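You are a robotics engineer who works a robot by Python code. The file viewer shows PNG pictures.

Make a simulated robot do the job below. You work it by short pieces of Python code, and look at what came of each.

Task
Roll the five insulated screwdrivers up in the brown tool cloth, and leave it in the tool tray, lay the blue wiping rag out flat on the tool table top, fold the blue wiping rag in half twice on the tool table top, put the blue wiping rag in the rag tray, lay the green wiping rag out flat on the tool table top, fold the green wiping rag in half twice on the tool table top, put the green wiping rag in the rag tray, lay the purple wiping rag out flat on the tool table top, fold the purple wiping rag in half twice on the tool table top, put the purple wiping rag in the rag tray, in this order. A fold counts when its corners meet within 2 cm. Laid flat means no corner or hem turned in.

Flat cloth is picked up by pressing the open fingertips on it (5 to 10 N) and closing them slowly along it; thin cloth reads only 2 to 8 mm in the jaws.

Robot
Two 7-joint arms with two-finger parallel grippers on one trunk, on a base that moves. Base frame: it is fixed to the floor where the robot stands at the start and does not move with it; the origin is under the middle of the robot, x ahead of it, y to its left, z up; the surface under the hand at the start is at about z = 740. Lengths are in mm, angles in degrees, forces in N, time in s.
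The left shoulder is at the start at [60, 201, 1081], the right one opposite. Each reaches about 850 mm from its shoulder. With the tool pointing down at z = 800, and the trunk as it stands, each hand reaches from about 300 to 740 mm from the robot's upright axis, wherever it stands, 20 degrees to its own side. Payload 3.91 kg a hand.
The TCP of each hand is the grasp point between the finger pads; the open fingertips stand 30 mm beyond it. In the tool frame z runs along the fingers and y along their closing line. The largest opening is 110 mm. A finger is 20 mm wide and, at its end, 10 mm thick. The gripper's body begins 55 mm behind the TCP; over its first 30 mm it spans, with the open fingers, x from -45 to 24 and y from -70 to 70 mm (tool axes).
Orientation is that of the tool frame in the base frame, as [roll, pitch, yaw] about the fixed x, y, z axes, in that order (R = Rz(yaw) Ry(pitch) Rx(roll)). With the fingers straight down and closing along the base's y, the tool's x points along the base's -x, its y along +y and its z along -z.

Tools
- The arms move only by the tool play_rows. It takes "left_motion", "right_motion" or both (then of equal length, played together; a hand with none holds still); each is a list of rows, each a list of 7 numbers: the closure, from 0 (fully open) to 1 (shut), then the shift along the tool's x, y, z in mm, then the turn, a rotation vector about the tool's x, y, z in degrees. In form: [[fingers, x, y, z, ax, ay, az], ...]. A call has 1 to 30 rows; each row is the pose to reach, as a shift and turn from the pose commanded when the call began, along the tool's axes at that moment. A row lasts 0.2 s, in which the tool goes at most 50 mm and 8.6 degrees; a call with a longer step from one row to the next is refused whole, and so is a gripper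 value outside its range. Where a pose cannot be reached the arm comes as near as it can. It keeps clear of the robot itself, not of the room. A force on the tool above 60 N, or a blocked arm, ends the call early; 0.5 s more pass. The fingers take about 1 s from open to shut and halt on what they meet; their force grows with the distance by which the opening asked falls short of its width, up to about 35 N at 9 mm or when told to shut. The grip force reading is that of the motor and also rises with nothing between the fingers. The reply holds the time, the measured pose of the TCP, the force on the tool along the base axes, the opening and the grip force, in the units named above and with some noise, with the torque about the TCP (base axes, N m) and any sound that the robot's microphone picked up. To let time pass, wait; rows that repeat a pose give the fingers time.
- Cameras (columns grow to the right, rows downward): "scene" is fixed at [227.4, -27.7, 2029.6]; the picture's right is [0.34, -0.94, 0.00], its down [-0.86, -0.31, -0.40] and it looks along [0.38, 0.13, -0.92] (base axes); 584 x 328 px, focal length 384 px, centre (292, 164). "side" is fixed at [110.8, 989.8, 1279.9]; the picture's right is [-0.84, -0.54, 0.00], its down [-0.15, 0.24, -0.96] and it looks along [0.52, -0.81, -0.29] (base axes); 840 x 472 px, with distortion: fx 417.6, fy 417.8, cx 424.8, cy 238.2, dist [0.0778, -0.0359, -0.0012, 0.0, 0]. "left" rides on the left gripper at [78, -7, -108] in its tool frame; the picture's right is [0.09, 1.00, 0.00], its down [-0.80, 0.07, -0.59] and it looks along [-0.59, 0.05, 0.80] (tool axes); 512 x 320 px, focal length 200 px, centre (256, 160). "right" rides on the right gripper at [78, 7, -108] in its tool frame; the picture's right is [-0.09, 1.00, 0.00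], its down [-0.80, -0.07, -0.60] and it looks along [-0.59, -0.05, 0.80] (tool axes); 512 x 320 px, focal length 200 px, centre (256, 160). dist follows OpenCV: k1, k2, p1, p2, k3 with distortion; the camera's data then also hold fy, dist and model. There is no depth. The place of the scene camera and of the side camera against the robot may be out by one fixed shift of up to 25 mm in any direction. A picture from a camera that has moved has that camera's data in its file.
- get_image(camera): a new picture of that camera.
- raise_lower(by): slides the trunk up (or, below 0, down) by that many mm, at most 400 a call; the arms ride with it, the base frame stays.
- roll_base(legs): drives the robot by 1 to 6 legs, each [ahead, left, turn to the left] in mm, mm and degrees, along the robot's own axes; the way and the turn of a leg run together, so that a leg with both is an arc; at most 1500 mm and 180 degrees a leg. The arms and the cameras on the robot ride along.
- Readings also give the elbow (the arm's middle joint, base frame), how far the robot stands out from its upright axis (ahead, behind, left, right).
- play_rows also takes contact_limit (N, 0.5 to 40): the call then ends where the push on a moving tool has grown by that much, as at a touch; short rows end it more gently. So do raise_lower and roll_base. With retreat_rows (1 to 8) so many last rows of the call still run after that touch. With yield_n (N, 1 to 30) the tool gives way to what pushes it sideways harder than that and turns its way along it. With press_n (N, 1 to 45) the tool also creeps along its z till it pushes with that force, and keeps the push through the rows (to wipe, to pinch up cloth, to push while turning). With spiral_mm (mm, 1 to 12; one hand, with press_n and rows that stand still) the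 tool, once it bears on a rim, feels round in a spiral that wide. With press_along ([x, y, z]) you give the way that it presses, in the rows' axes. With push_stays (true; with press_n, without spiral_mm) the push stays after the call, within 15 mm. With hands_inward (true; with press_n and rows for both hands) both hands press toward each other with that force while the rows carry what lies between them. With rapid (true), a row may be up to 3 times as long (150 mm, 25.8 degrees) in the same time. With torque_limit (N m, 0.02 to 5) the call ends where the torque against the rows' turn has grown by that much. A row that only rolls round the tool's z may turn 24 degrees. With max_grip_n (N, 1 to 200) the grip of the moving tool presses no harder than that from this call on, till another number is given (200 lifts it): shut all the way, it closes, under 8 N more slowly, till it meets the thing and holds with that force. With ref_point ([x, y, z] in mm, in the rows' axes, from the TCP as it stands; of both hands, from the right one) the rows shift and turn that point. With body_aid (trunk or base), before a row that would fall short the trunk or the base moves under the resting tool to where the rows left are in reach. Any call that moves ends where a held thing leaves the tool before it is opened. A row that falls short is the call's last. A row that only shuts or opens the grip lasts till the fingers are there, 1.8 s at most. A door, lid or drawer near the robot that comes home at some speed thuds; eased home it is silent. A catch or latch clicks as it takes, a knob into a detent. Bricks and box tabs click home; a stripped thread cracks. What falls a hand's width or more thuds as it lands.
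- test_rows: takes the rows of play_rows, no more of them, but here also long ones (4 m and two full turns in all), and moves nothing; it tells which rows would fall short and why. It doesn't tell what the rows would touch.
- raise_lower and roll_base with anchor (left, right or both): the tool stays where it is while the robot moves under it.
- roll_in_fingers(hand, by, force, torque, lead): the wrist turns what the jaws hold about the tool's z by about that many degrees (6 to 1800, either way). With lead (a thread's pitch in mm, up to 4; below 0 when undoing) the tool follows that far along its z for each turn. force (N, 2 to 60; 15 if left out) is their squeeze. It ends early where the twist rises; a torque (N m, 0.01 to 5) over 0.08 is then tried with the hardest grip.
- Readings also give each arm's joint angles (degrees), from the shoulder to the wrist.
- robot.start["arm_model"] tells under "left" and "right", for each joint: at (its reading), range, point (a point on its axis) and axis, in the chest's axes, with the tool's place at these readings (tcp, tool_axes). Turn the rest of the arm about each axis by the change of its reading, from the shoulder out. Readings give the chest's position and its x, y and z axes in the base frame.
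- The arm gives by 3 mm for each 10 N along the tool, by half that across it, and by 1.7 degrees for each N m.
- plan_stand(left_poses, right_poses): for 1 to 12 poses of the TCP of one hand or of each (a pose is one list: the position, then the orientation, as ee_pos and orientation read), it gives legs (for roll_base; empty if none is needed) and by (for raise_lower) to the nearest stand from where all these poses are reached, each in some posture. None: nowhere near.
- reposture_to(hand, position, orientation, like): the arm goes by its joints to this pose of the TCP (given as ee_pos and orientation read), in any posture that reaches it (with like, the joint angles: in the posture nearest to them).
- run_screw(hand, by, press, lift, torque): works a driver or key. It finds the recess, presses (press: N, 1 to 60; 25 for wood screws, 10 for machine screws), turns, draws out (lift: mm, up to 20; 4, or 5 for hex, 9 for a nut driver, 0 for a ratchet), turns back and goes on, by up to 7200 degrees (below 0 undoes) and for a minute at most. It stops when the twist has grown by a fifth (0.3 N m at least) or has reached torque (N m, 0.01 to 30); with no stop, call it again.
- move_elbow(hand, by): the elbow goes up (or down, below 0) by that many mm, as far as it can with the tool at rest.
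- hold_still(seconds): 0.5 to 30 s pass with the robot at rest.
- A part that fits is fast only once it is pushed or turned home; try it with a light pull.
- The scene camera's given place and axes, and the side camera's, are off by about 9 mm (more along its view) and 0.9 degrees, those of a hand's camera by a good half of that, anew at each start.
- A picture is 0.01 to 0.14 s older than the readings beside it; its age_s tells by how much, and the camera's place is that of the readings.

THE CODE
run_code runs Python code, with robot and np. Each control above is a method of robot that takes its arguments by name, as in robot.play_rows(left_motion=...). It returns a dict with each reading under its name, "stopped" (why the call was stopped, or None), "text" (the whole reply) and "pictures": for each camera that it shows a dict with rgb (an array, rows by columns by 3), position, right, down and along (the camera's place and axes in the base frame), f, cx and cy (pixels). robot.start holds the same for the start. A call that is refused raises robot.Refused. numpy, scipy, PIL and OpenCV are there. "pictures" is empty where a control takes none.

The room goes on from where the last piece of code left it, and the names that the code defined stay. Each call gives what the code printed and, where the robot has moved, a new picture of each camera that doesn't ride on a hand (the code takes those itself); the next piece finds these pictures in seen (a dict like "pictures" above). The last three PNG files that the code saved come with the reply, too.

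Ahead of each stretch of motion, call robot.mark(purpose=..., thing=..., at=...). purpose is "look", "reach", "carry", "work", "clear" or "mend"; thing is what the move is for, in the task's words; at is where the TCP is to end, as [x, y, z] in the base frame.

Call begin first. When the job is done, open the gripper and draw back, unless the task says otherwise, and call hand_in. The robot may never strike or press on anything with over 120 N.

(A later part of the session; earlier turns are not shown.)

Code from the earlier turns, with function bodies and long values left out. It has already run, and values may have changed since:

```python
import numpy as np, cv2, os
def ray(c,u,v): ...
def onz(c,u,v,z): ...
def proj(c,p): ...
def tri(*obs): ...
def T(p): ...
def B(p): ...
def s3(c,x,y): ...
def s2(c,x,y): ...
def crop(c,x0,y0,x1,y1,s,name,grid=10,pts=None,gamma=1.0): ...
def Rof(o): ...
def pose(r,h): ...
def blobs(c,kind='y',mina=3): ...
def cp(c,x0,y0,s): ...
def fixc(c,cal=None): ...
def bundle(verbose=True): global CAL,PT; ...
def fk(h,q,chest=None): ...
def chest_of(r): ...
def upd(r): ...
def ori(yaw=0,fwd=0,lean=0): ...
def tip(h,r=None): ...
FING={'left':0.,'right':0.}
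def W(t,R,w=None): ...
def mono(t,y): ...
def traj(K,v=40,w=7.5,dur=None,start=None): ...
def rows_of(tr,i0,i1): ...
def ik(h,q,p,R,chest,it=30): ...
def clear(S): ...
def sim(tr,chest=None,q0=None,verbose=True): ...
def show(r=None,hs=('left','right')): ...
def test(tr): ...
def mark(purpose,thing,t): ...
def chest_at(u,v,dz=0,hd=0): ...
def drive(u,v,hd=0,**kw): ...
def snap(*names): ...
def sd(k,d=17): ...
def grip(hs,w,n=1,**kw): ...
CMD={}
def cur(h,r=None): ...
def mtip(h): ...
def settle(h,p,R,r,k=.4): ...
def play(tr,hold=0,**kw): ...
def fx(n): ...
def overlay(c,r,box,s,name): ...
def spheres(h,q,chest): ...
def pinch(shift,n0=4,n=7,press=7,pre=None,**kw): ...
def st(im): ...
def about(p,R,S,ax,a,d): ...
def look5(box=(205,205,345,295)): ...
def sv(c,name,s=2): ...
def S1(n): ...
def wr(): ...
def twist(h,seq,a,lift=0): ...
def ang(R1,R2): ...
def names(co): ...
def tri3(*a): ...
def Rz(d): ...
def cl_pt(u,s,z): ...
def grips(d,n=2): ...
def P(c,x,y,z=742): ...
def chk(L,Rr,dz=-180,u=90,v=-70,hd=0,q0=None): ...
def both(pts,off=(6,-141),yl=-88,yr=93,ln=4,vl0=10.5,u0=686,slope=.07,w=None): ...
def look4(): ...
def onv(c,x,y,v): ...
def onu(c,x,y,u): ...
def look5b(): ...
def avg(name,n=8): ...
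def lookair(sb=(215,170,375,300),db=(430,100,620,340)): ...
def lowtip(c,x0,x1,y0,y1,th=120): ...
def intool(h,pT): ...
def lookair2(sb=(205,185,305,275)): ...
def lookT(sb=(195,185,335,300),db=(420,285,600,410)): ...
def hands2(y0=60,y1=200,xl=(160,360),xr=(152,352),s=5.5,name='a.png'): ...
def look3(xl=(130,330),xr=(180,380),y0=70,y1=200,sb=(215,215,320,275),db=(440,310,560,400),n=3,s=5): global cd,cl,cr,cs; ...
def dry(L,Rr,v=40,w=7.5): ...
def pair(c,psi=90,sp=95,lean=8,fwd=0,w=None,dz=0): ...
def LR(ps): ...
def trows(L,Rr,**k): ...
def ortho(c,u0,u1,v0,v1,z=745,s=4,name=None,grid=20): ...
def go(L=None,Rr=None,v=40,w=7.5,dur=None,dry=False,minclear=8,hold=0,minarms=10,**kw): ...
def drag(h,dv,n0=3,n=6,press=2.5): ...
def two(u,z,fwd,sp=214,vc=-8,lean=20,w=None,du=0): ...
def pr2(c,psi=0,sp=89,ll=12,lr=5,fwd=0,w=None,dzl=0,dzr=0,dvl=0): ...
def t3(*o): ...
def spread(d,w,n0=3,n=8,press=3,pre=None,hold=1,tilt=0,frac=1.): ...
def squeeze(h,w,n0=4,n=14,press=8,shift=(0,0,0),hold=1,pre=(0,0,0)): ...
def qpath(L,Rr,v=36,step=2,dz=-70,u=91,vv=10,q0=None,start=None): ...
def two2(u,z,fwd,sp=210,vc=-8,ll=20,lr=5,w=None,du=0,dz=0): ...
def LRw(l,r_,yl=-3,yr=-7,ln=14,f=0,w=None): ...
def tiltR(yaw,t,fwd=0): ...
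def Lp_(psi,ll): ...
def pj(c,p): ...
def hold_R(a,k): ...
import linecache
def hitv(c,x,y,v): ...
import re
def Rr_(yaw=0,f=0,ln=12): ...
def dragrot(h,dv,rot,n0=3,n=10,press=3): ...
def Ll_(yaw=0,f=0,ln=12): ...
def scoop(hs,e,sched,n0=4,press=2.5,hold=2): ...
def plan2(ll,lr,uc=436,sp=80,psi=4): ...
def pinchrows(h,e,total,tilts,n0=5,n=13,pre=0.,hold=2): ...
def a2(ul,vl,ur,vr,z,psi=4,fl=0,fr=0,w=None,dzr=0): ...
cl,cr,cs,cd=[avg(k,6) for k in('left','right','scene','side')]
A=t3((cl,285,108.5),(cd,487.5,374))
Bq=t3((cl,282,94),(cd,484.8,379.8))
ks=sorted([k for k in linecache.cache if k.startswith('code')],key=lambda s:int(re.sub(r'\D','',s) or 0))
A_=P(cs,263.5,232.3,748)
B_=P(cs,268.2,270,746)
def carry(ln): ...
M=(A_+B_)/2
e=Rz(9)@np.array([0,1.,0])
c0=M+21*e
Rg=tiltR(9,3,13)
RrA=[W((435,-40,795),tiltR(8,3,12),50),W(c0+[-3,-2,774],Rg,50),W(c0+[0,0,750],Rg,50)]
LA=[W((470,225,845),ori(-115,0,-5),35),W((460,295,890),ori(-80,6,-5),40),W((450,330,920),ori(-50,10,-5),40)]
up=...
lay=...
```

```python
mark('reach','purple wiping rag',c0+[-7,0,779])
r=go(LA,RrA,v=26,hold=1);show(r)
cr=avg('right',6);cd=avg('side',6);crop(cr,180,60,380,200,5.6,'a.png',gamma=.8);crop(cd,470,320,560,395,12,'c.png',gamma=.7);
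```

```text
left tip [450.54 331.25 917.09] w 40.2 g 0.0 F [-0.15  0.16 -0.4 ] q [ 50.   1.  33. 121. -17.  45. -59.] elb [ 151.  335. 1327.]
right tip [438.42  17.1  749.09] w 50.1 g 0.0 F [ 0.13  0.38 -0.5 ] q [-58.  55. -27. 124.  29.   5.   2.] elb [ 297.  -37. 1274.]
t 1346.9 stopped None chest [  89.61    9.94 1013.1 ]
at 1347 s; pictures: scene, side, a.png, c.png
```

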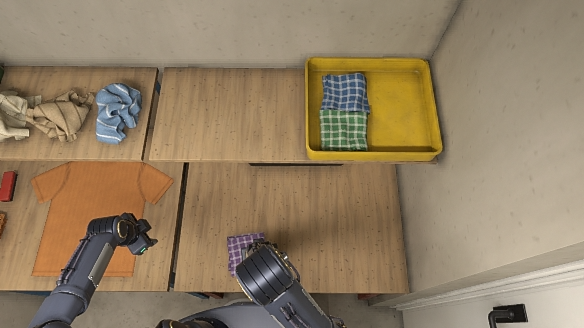

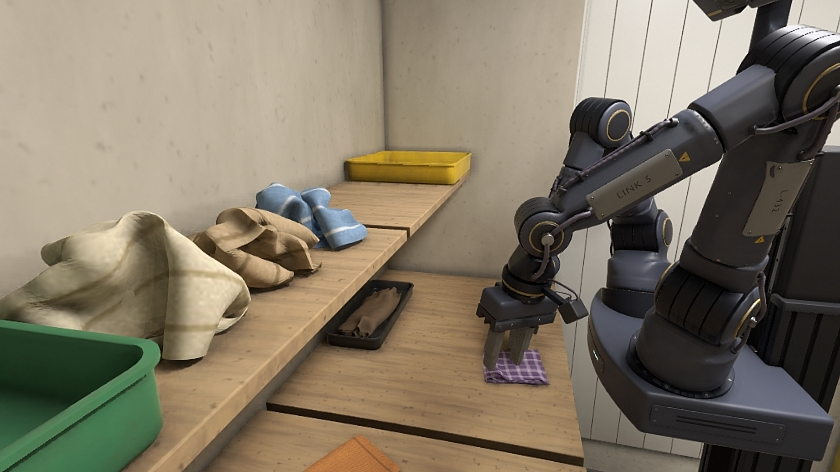

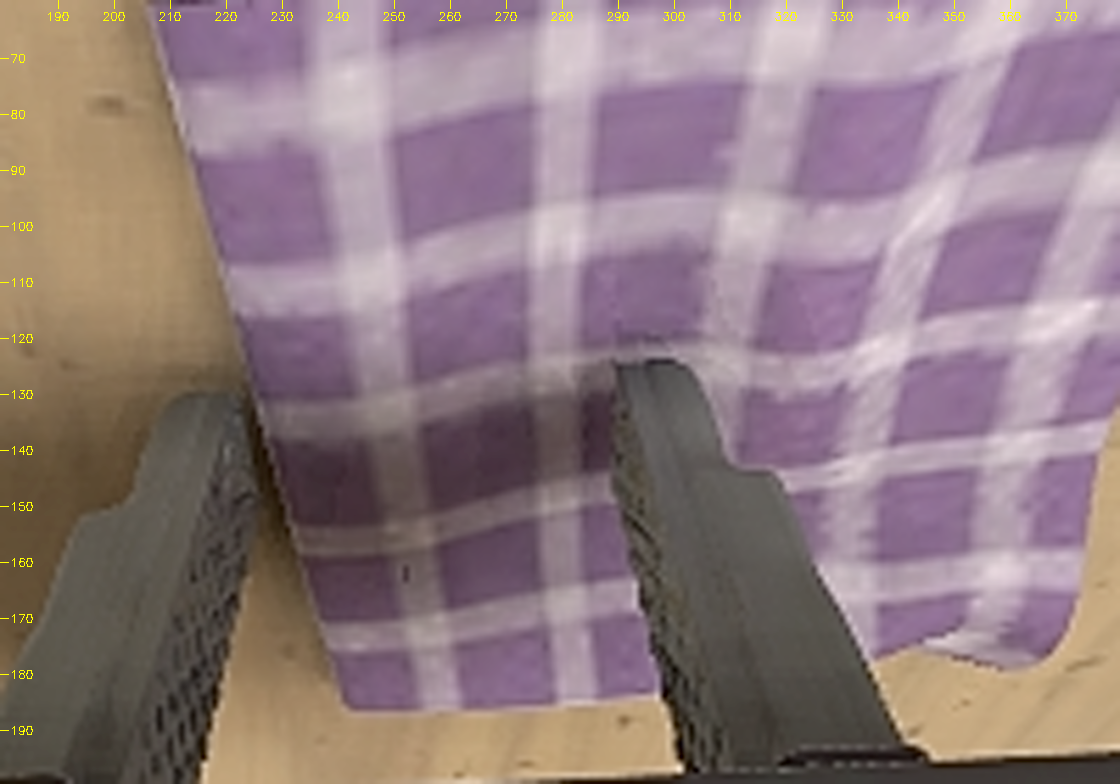

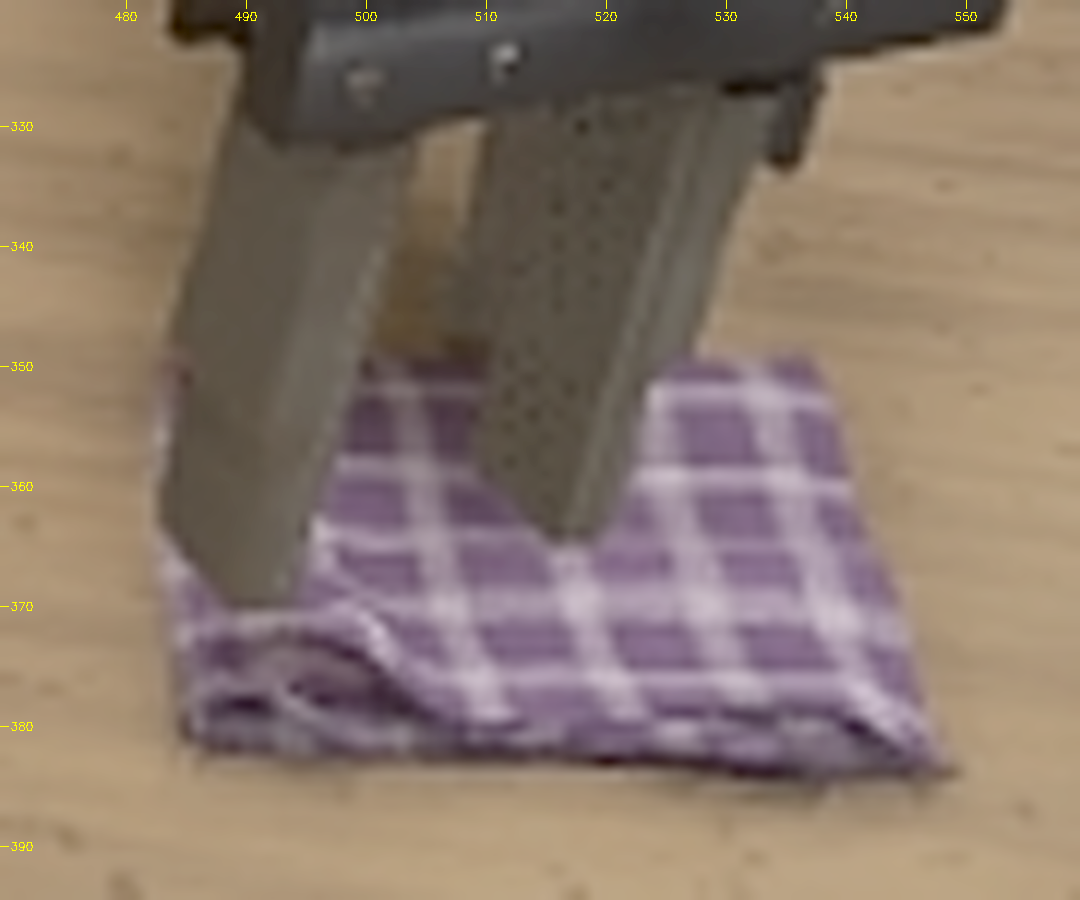

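```python
mark('work','purple wiping rag',c0+21*e+[-7,0,773])
r=squeeze('right',0,n0=4,n=14,press=6,shift=21*e,hold=2);show(r)
cr=avg('right',6);cd=avg('side',6);crop(cr,180,50,380,200,5.6,'a.png',gamma=.8);crop(cd,470,320,560,395,12,'c.png',gamma=.7);
```

```text
left tip [450.12 331.1  917.18] w 40.2 g 0.0 F [-0.99 -0.39  0.2 ] q [ 50.   1.  33. 121. -17.  45. -59.] elb [ 151.  335. 1327.]
right tip [435.63  37.47 744.83] w 10.7 g 34.8 F [-0.51 -1.73  7.2 ] q [-61.  58. -26. 122.  31.   6.   4.] elb [ 287.  -17. 1268.]
t 1351.1 stopped None chest [  91.74    8.76 1012.7 ]
at 1351 s; pictures: scene, side, a.png, c.png
```

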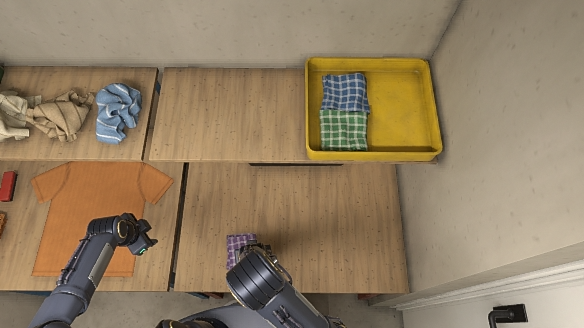

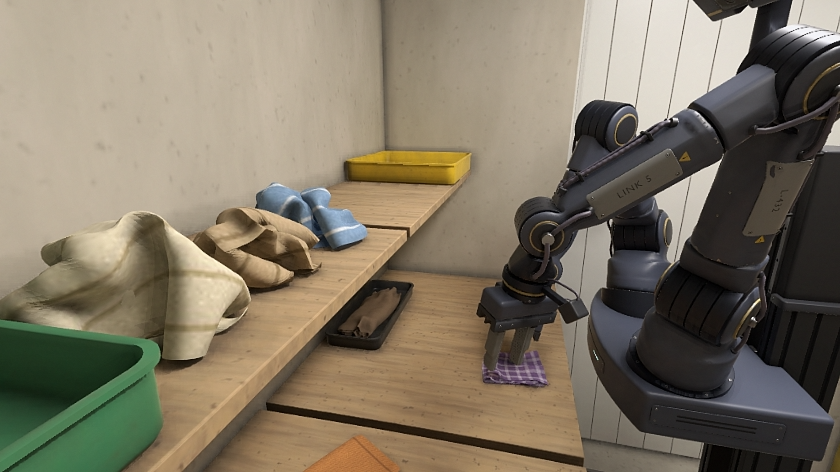

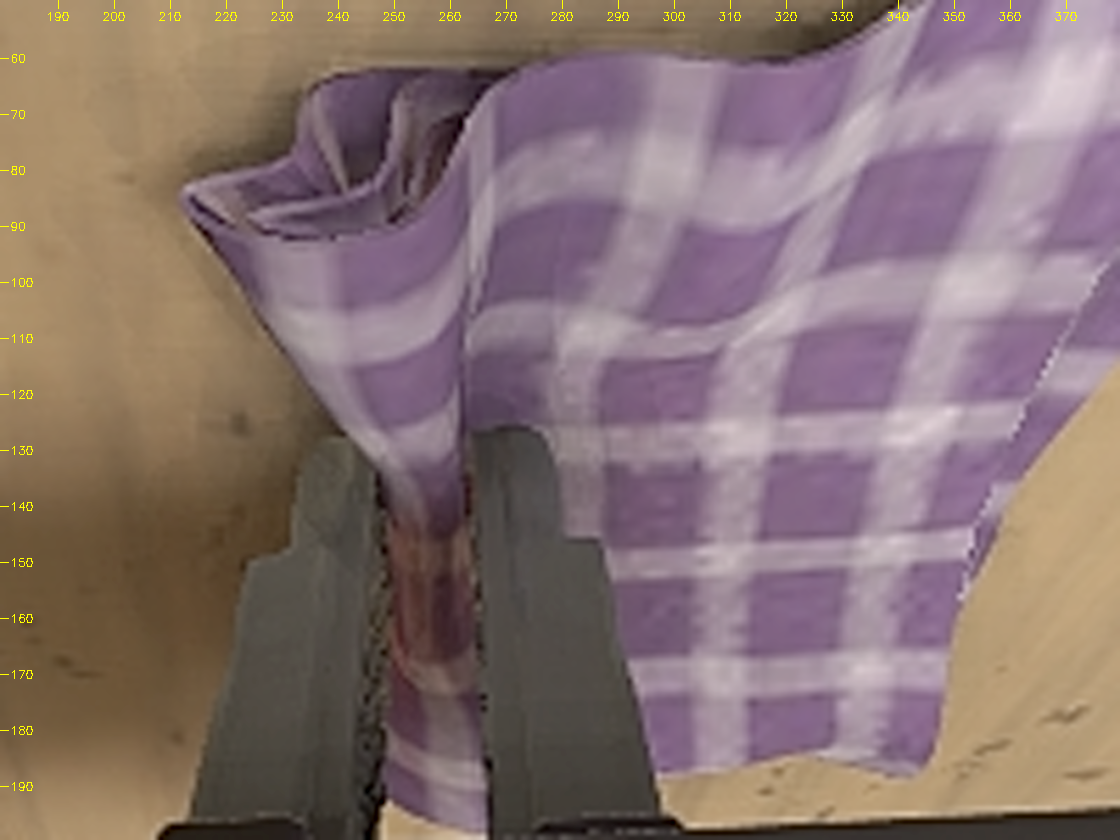

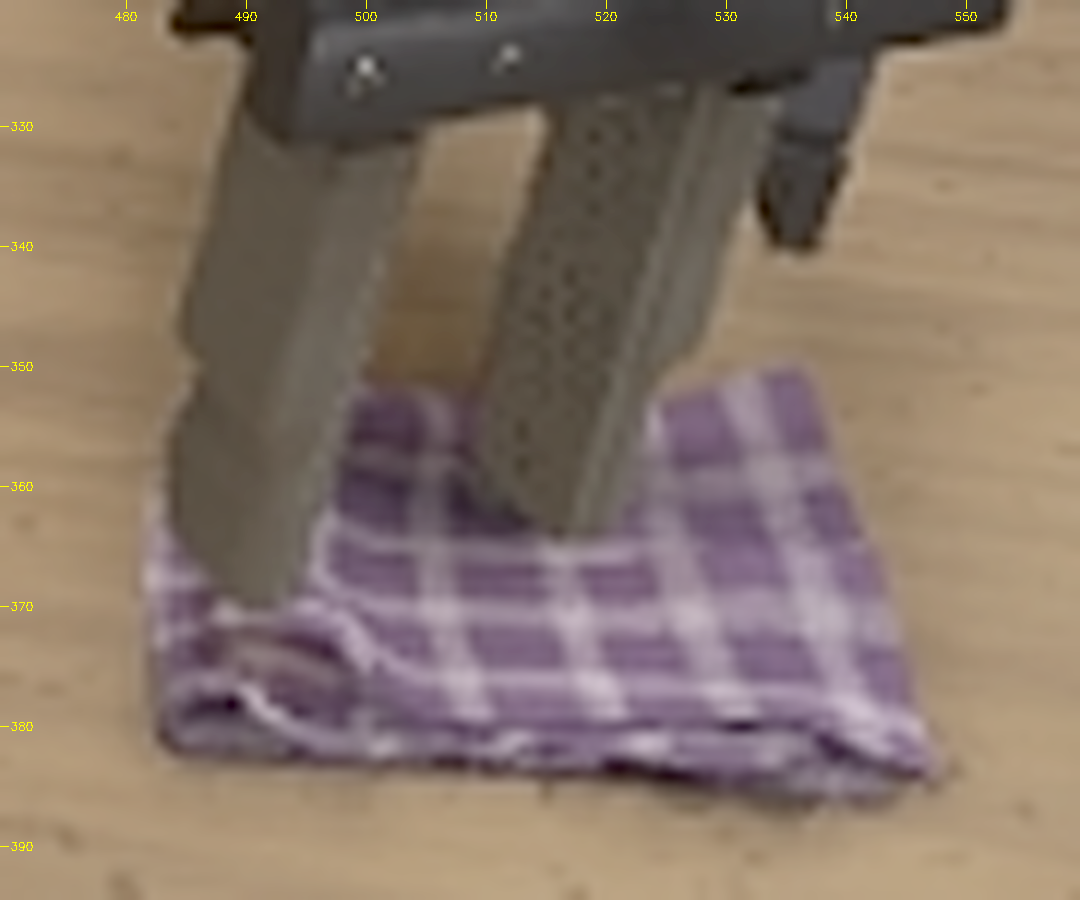

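```python
mark('carry','purple wiping rag',(683,-368,1165))
dry(None,up+lay,v=30);trows(None,up+lay,v=30)
r=go(None,up[:3],v=[12,20,26]);show(r)
cr=avg('right',3);cd=avg('side',3);crop(cr,160,20,400,200,4.7,'a.png',gamma=.8);crop(cd,450,240,570,380,7,'c.png',gamma=.7);
```

```text
sim right rows 33 clear (36, 'body-ytray', 33) ikerr 0.1 q [-18.  41. -62.  38.  18.  92. -25.] elbow [ 363. -216. 1275.]
 arms (158, 'body/body', 4)
every row is in reach
left tip [450.12 331.1  917.18] w 40.2 g 0.1 F [0.23 0.34 0.3 ] q [ 50.   1.  33. 121. -17.  45. -59.] elb [ 151.  335. 1327.]
right tip [481.63  10.57 930.23] w 10.6 g 35.0 F [ 0.09 -0.03 -0.2 ] q [-84.  43. -60. 110.  19.  47.  17.] elb [ 175.  -59. 1318.]
t 1353.7 stopped None chest [  91.74    8.76 1012.7 ]
at 1355 s; pictures: scene, side, a.png, c.png
```

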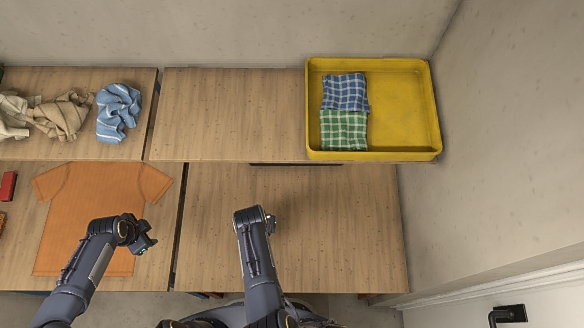

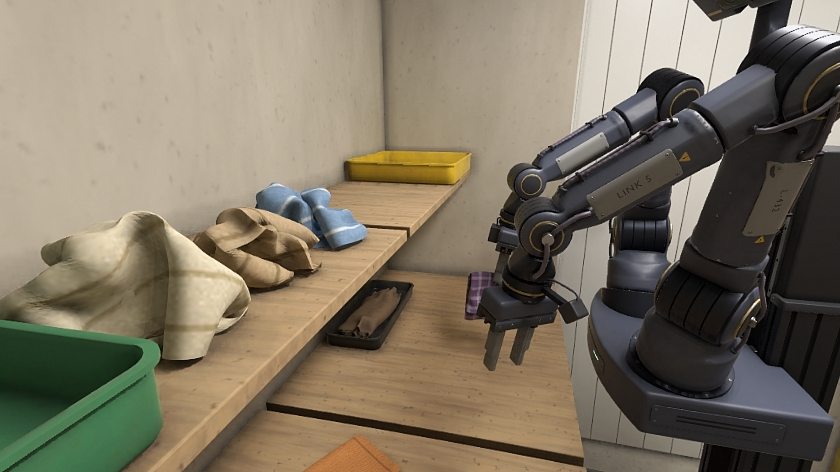

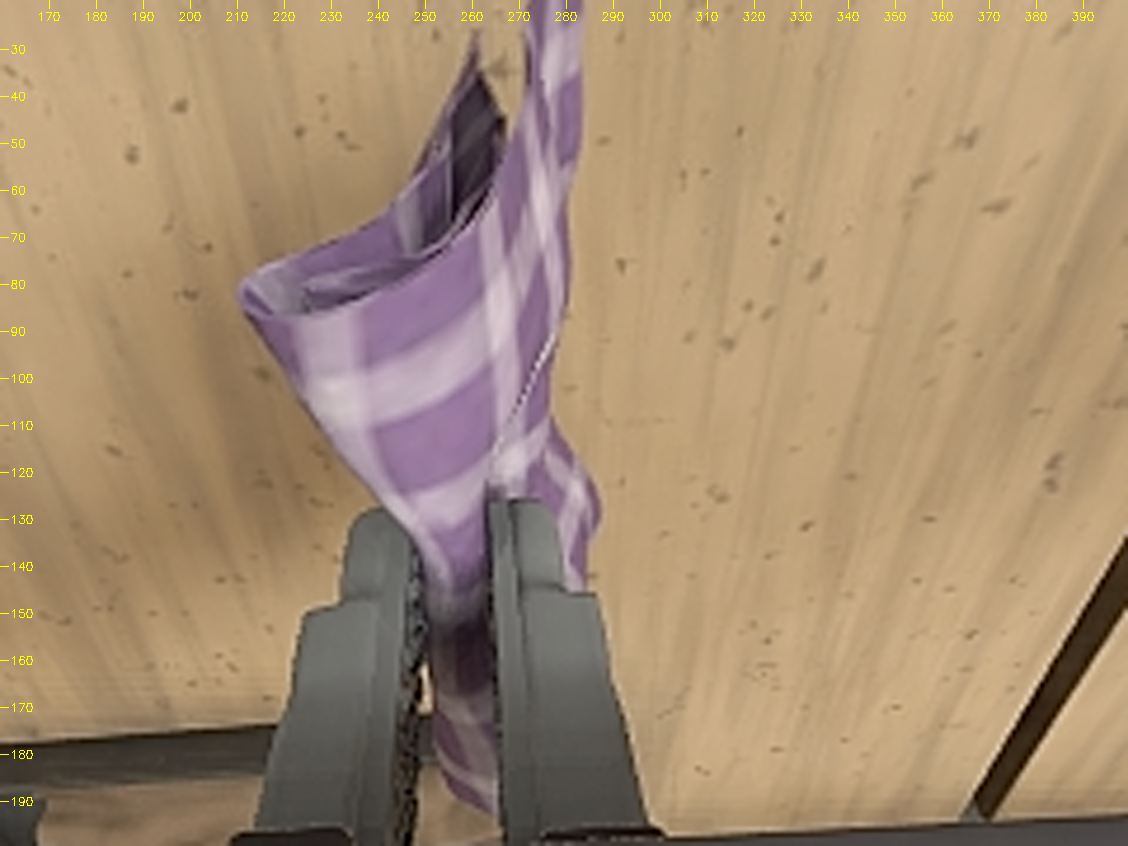

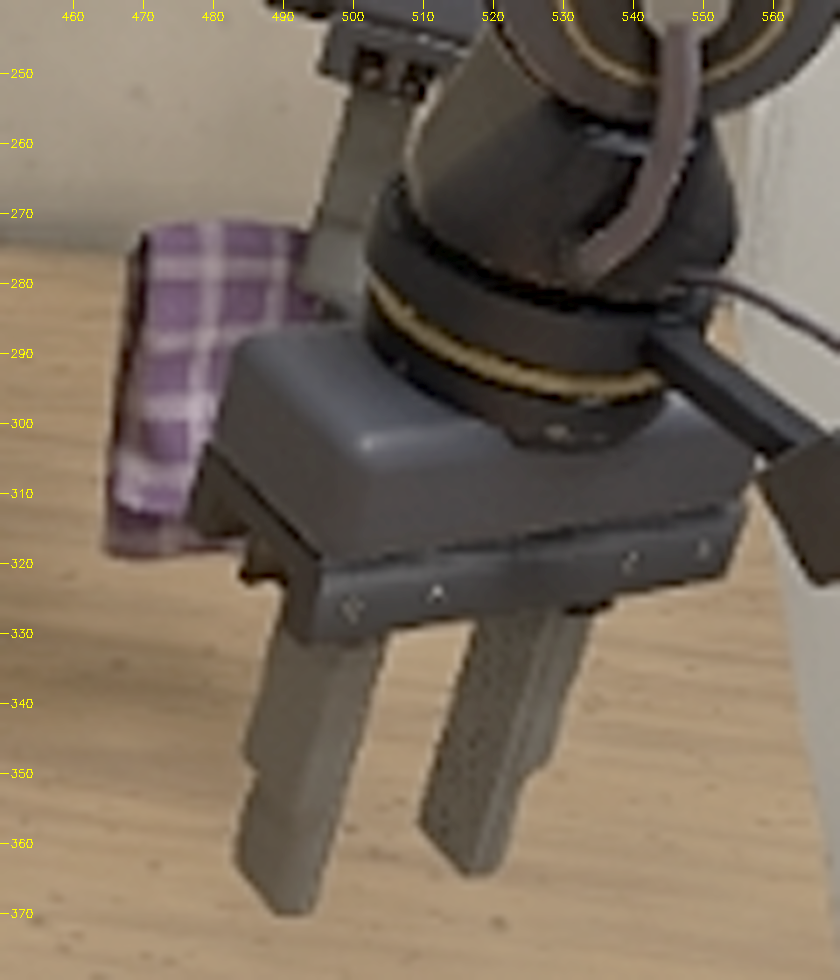

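```python
up2=[W((500,-75,1090),ori(0,9)),W((516,-170,1205),ori(0,15,-2)),W((562,-255,1276),ori(0,23,-5)),W((646,-300,1293),ori(0,28,-7)),W((686,-313,1275),ori(0,30,-8)),W((689,-319,1242),ori(0,25,-8)),W((688,-321,1224),ori(0,20,-8))]
chk(None,up2[2:],dz=-70,u=91,v=10);dry(None,up2,v=30);trows(None,up2,v=30)
```

```text
r [ 562. -255. 1276.] e0 (149, 'body-wallR') [-67  21 -77  54  -1  94  -8]
 r [ 646. -300. 1293.] e0 (108, 'body-wallR') [-35  31 -67  31  14  97 -15]
 r [ 686. -313. 1275.] e0 (97, 'body-wallR') [-28  35 -64  27  18  93 -15]
 r [ 689. -319. 1242.] e0 (91, 'body-wallR') [-25  37 -64  28  18  95 -17]
 r [ 688. -321. 1224.] e0 (89, 'body-wallR') [-21  40 -62  23  19 100 -17]
 sim right rows 23 clear (87, 'body-ytray', 6) ikerr 0.1 q [-22.  40. -62.  25.  19.  99. -17.] elbow [ 353. -206. 1283.]
 arms (185, 'body/body', 0)
every row is in reach
at 1355 s; pictures: scene, side
```

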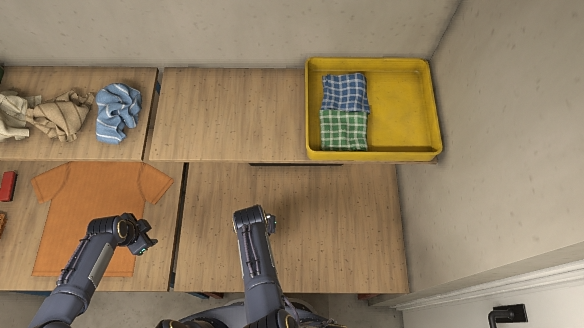

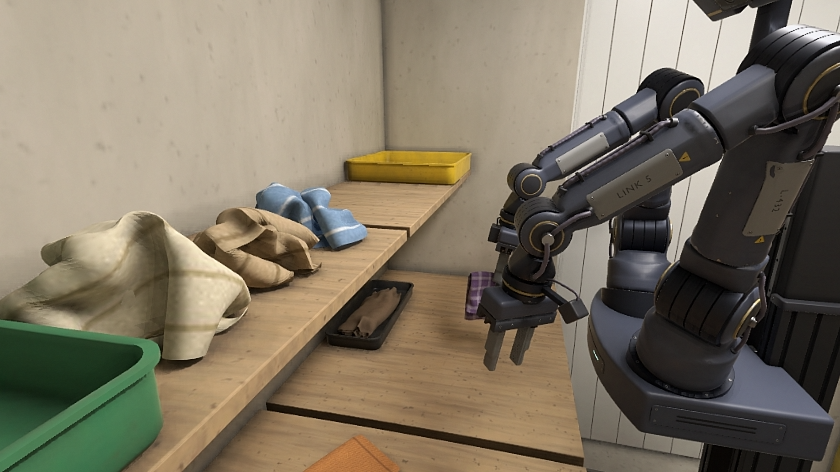

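```python
up2=[W((500,-75,1090),ori(0,9)),W((516,-165,1205),ori(0,15,-1)),W((562,-245,1276),ori(0,23,-2)),W((646,-290,1292),ori(0,29,-3)),W((686,-301,1272),ori(0,31,-3)),W((689,-305,1242),ori(0,26,-3)),W((688,-306,1226),ori(0,22,-3))]
chk(None,up2[2:],dz=-70,u=91,v=10)
r=go(None,up2,v=[32,32,30,28,22,16,12],hold=2);show(r)
cr=avg('right',4);cd=avg('side',4);cs=avg('scene',4);crop(cr,140,0,460,200,3.6,'a.png',gamma=.8);crop(cd,340,110,490,200,7.5,'c.png',gamma=.7);crop(cs,290,50,450,175,7,'b.png',gamma=.8);
```

```text
r [ 562. -245. 1276.] e0 (153, 'body-wallR') [-67  21 -76  54   1  95  -7]
 r [ 646. -290. 1292.] e0 (110, 'body-wallR') [-36  30 -66  33  17  96 -15]
 r [ 686. -301. 1272.] e0 (99, 'body-wallR') [-28  34 -63  30  21  92 -16]
 r [ 689. -305. 1242.] e0 (95, 'body-wallR') [-26  36 -63  30  22  94 -17]
 r [ 688. -306. 1226.] e0 (94, 'body-wallR') [-23  38 -62  27  22  98 -17]
left tip [450.53 330.74 917.08] w 40.2 g 0.1 F [ 0.99  0.39 -0.4 ] q [ 50.   1.  33. 120. -17.  45. -59.] elb [ 153.  331. 1327.]
right tip [ 689.54 -304.83 1221.56] w 10.6 g 34.4 F [-0.95 -0.3   0.3 ] q [-22.  38. -59.  29.  20.  97. -17.] elb [ 341. -211. 1292.]
t 1360.3 stopped None chest [  91.06    9.53 1010.7 ]
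at 1360 s; pictures: scene, side, a.png, c.png, b.png
```

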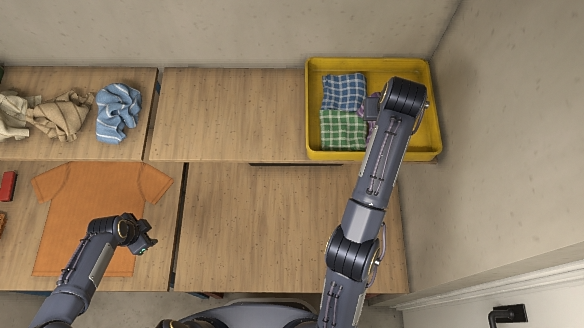

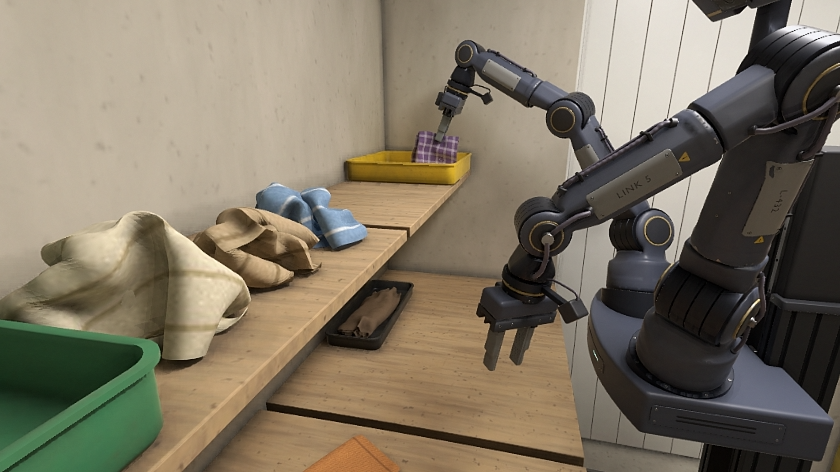

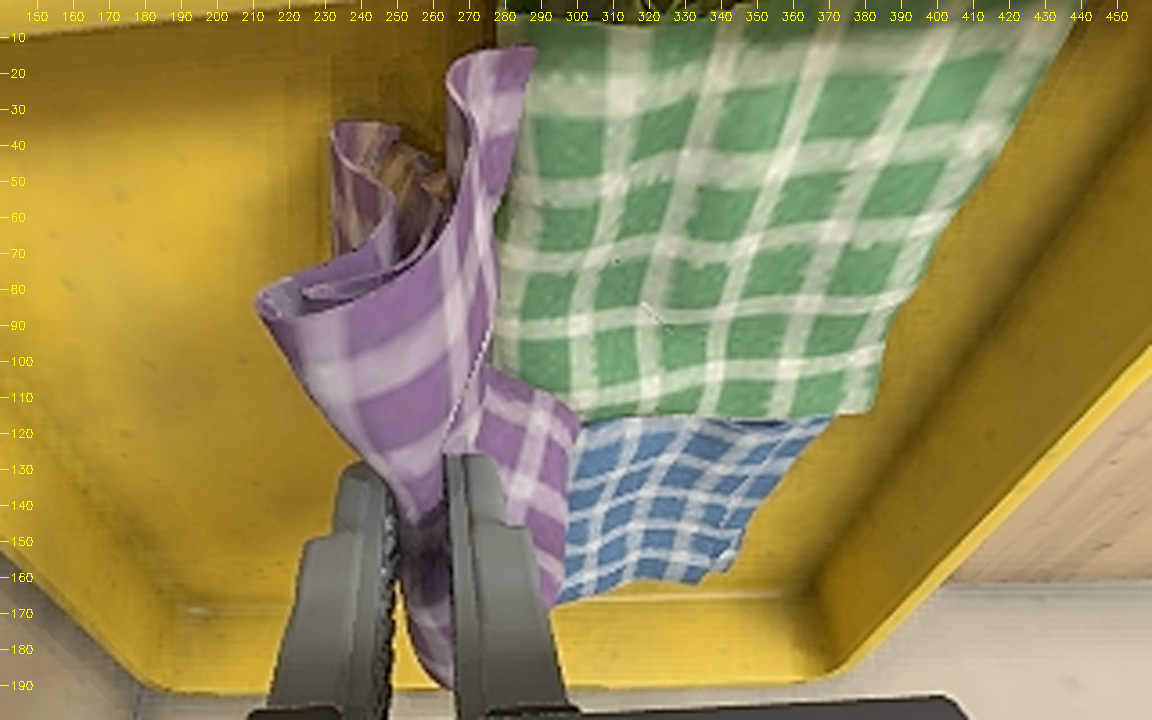

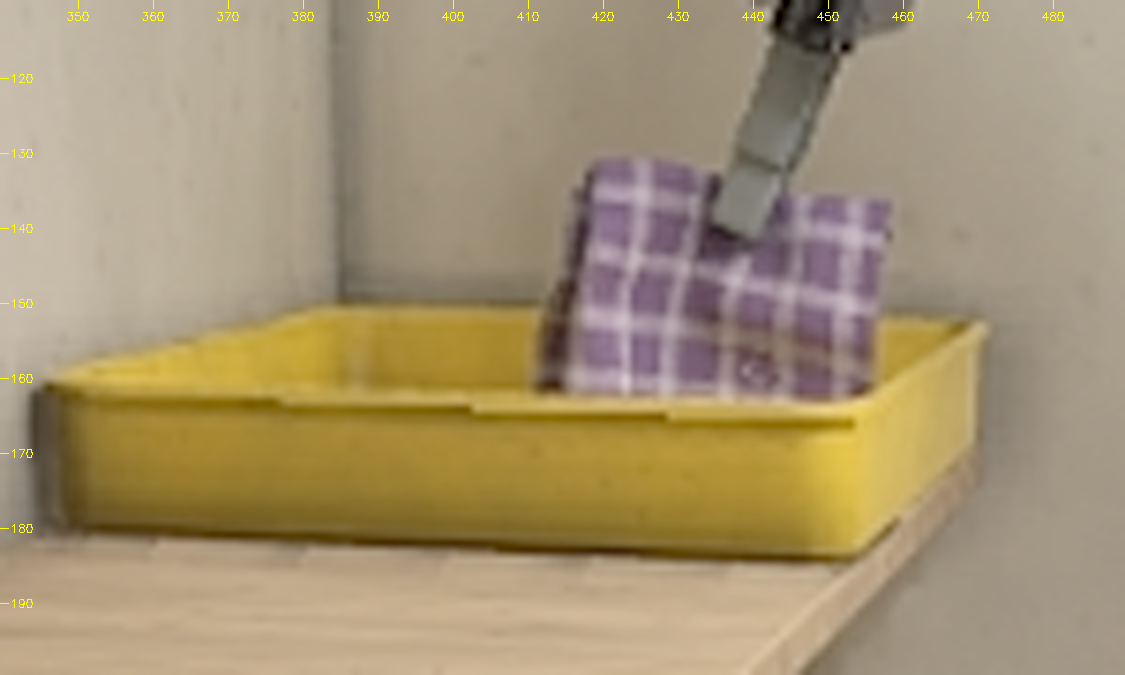

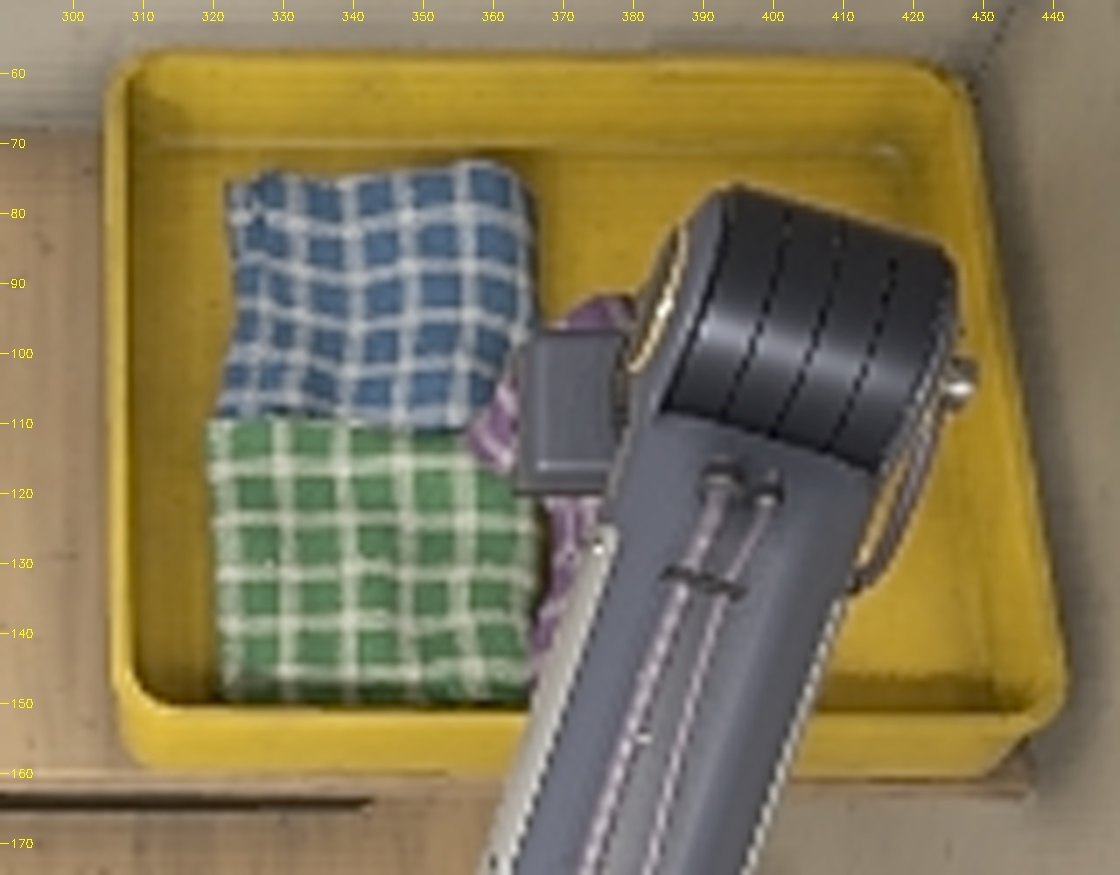

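```python
print(P(cr,250,34,1124),P(cr,288,13,1128),P(cr,301,118,1150),'green crease',P(cr,278,60,1128),P(cr,277,100,1128))
lay=[W((689,-325,1219),ori(0,20,-4)),W((689,-347,1202),ori(0,16,-6)),W((688,-364,1177),ori(0,14,-7)),W((688,-373,1154),ori(0,13,-7)),W((688,-376,1139),ori(0,13,-7))]
dry(None,lay,v=12)
r=go(None,lay,v=[11,12,12,10,7],hold=1);show(r)
cr=avg('right',4);cs=avg('scene',4);crop(cr,170,20,430,200,4.4,'a.png',gamma=.8);crop(cs,290,50,450,175,7,'b.png',gamma=.8);
```

```text
[ 658.4 -309.1 1124. ] [ 643.1 -275.9 1128. ] [ 743.3 -257.9 1150. ] green crease [ 682.9 -284.  1128. ] [ 733.5 -285.1 1128. ]
 sim right rows 11 clear (32, 'body-wallR', 11) ikerr 0.3 q [-15.  41. -60.  34.  18.  94. -24.] elbow [ 367. -223. 1268.]
 arms (271, 'upper/upper', 11)
left tip [451.02 330.04 917.98] w 40.2 g 0.1 F [-0.07 -0.19 -0.1 ] q [ 50.   1.  33. 121. -17.  45. -59.] elb [ 154.  333. 1326.]
right tip [ 687.58 -376.65 1137.26] w 9.6 g 32.9 F [-0.38 -0.18  1.4 ] q [-16.  42. -62.  36.  20.  93. -25.] elb [ 366. -218. 1272.]
t 1363.3 stopped None chest [  90.93    9.47 1011.  ]
at 1363 s; pictures: scene, side, a.png, b.png
```

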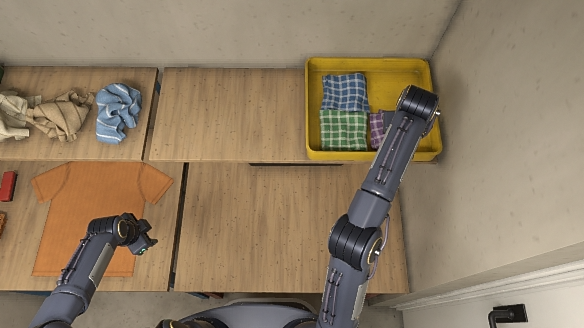

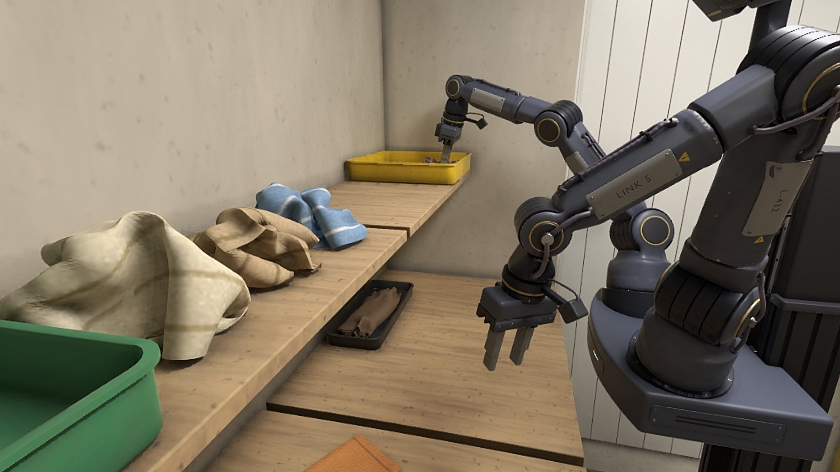

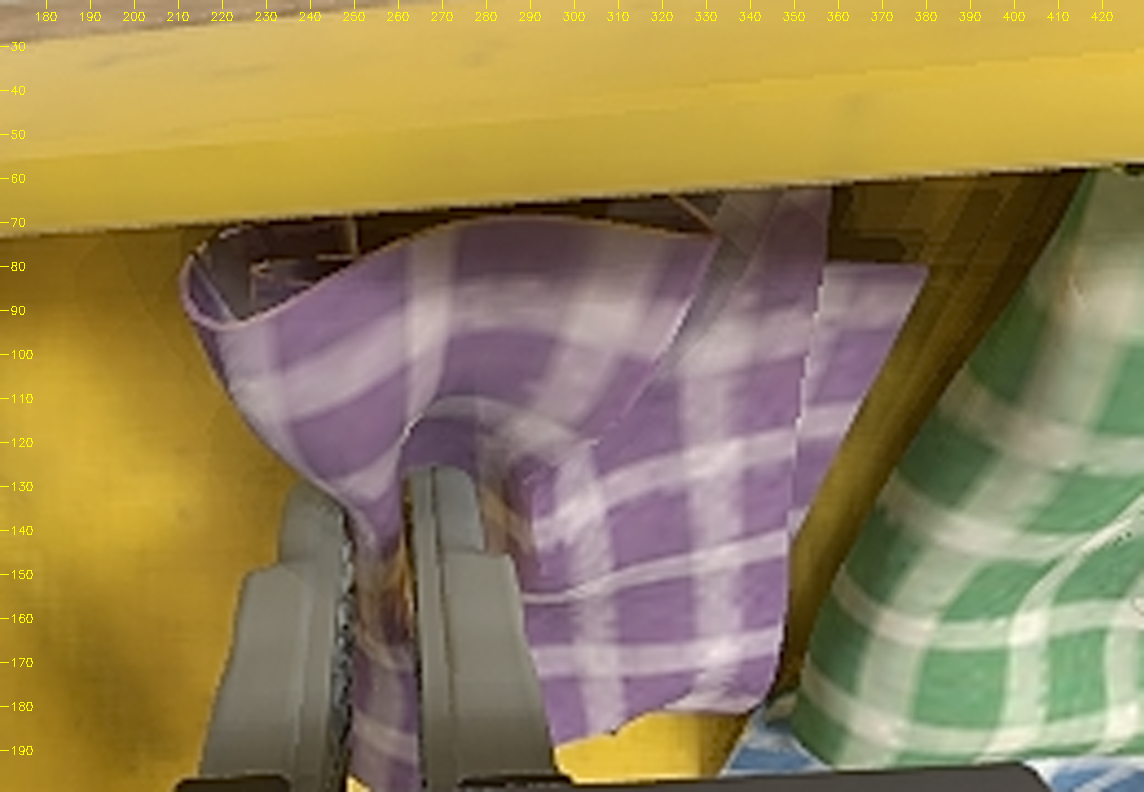

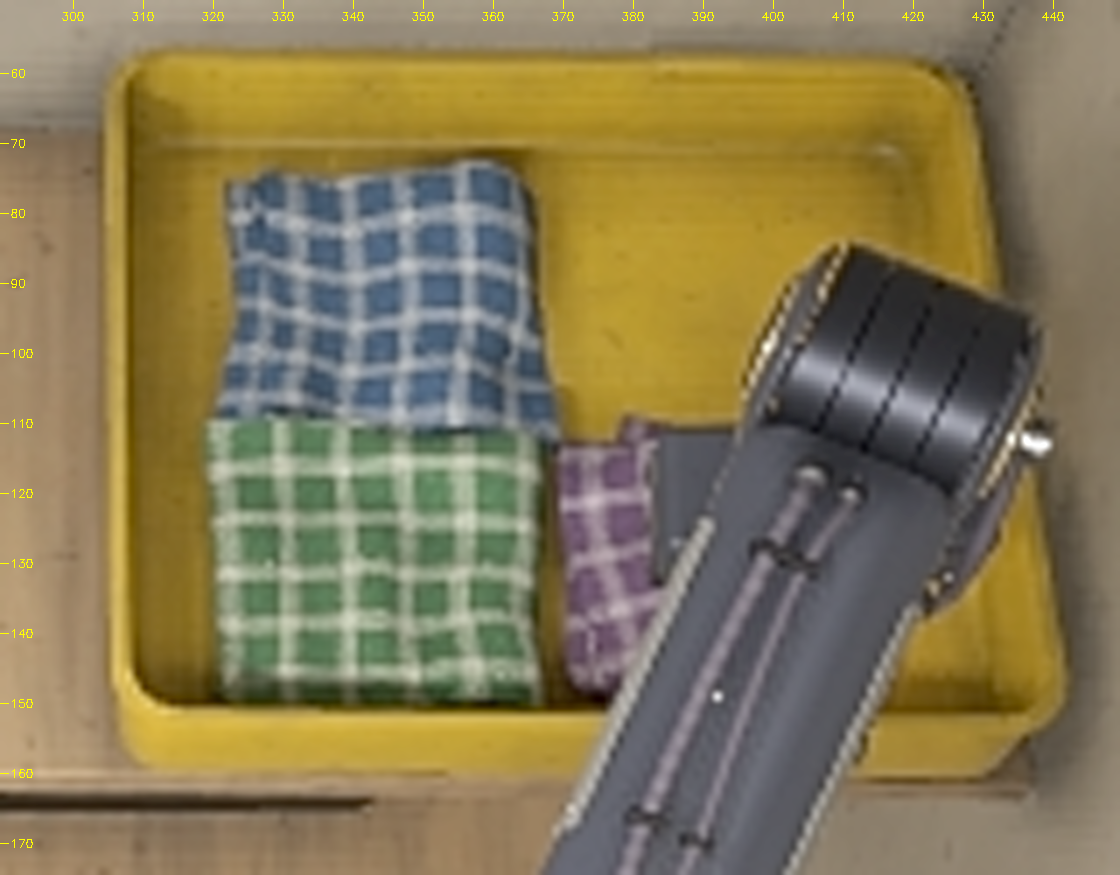

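```python
mark('clear','purple wiping rag',(682,-388,1163))
FING['right']=1-9/110
r=squeeze('right',44,n0=4,n=6,press=3,shift=(0,-17,0),hold=2);show(r)
cr=avg('right',4);cs=avg('scene',4);crop(cr,150,40,430,200,4.1,'a.png',gamma=.8)
```

```text
left tip [450.96 330.17 917.98] w 40.2 g 0.1 F [-0.75  0.27  1.1 ] q [ 50.   1.  33. 121. -17.  45. -59.] elb [ 154.  333. 1326.]
right tip [ 687.89 -393.01 1133.08] w 43.9 g 0.2 F [-1.5   0.85  3.2 ] q [-13.  42. -61.  34.  20.  93. -26.] elb [ 372. -229. 1266.]
t 1367.9 stopped None chest [  90.87    9.6  1011.1 ]
at 1368 s; pictures: scene, side, a.png
```

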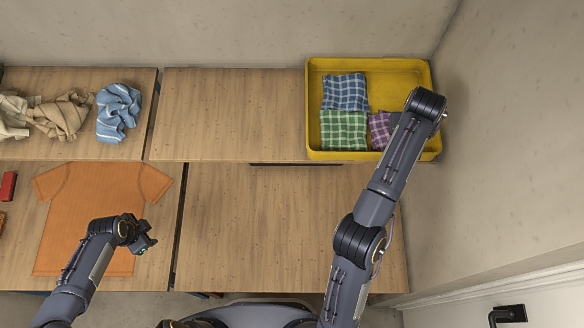

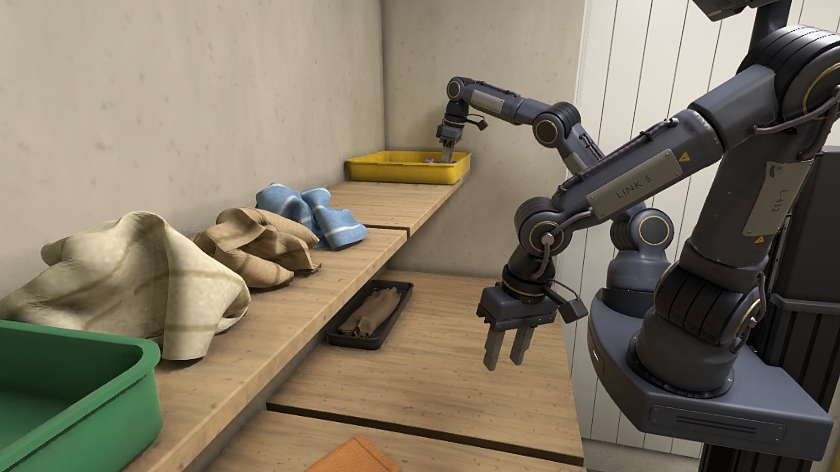

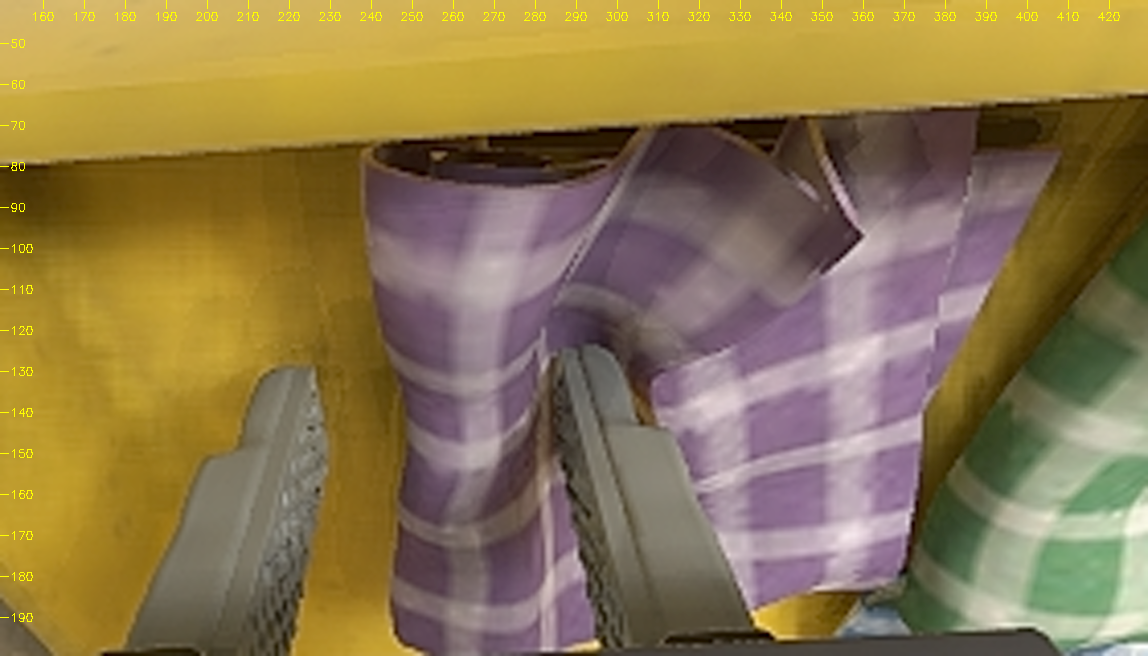

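```python
tr_=tip('right')
Rr=[W(tr_+[-2,3,22],CMD['right'][1],44),W((692,-372,1195),ori(0,17,-6),44),W((694,-362,1218),ori(0,21,-5),44)]
dry(None,Rr,v=14)
r=go(None,Rr,v=[10,16,14],hold=2);show(r)
cr=avg('right',6);cs=avg('scene',4);cd=avg('side',6);crop(cr,170,0,430,160,4.4,'a.png',gamma=.75);crop(cd,400,135,480,185,14,'c.png',gamma=.7);crop(cs,340,90,450,165,10,'b.png',gamma=.8);
```

```text
sim right rows 8 clear (15, 'body-wallR', 0) ikerr 0.3 q [ -9.  41. -58.  15.  25. 103. -20.] elbow [ 370. -244. 1262.]
 arms (271, 'upper/upper', 8)
left tip [451.11 330.01 917.98] w 40.2 g 0.1 F [-0.43  0.58  0.3 ] q [ 50.   1.  33. 121. -17.  45. -59.] elb [ 154.  333. 1326.]
right tip [ 694.39 -363.16 1217.23] w 43.8 g 0.0 F [-0.85  0.3  -0.3 ] q [-10.  41. -57.  16.  24. 102. -20.] elb [ 367. -245. 1264.]
t 1370.0 stopped None chest [  91.03    9.44 1011.  ]
at 1370 s; pictures: scene, side, a.png, c.png, b.png
```

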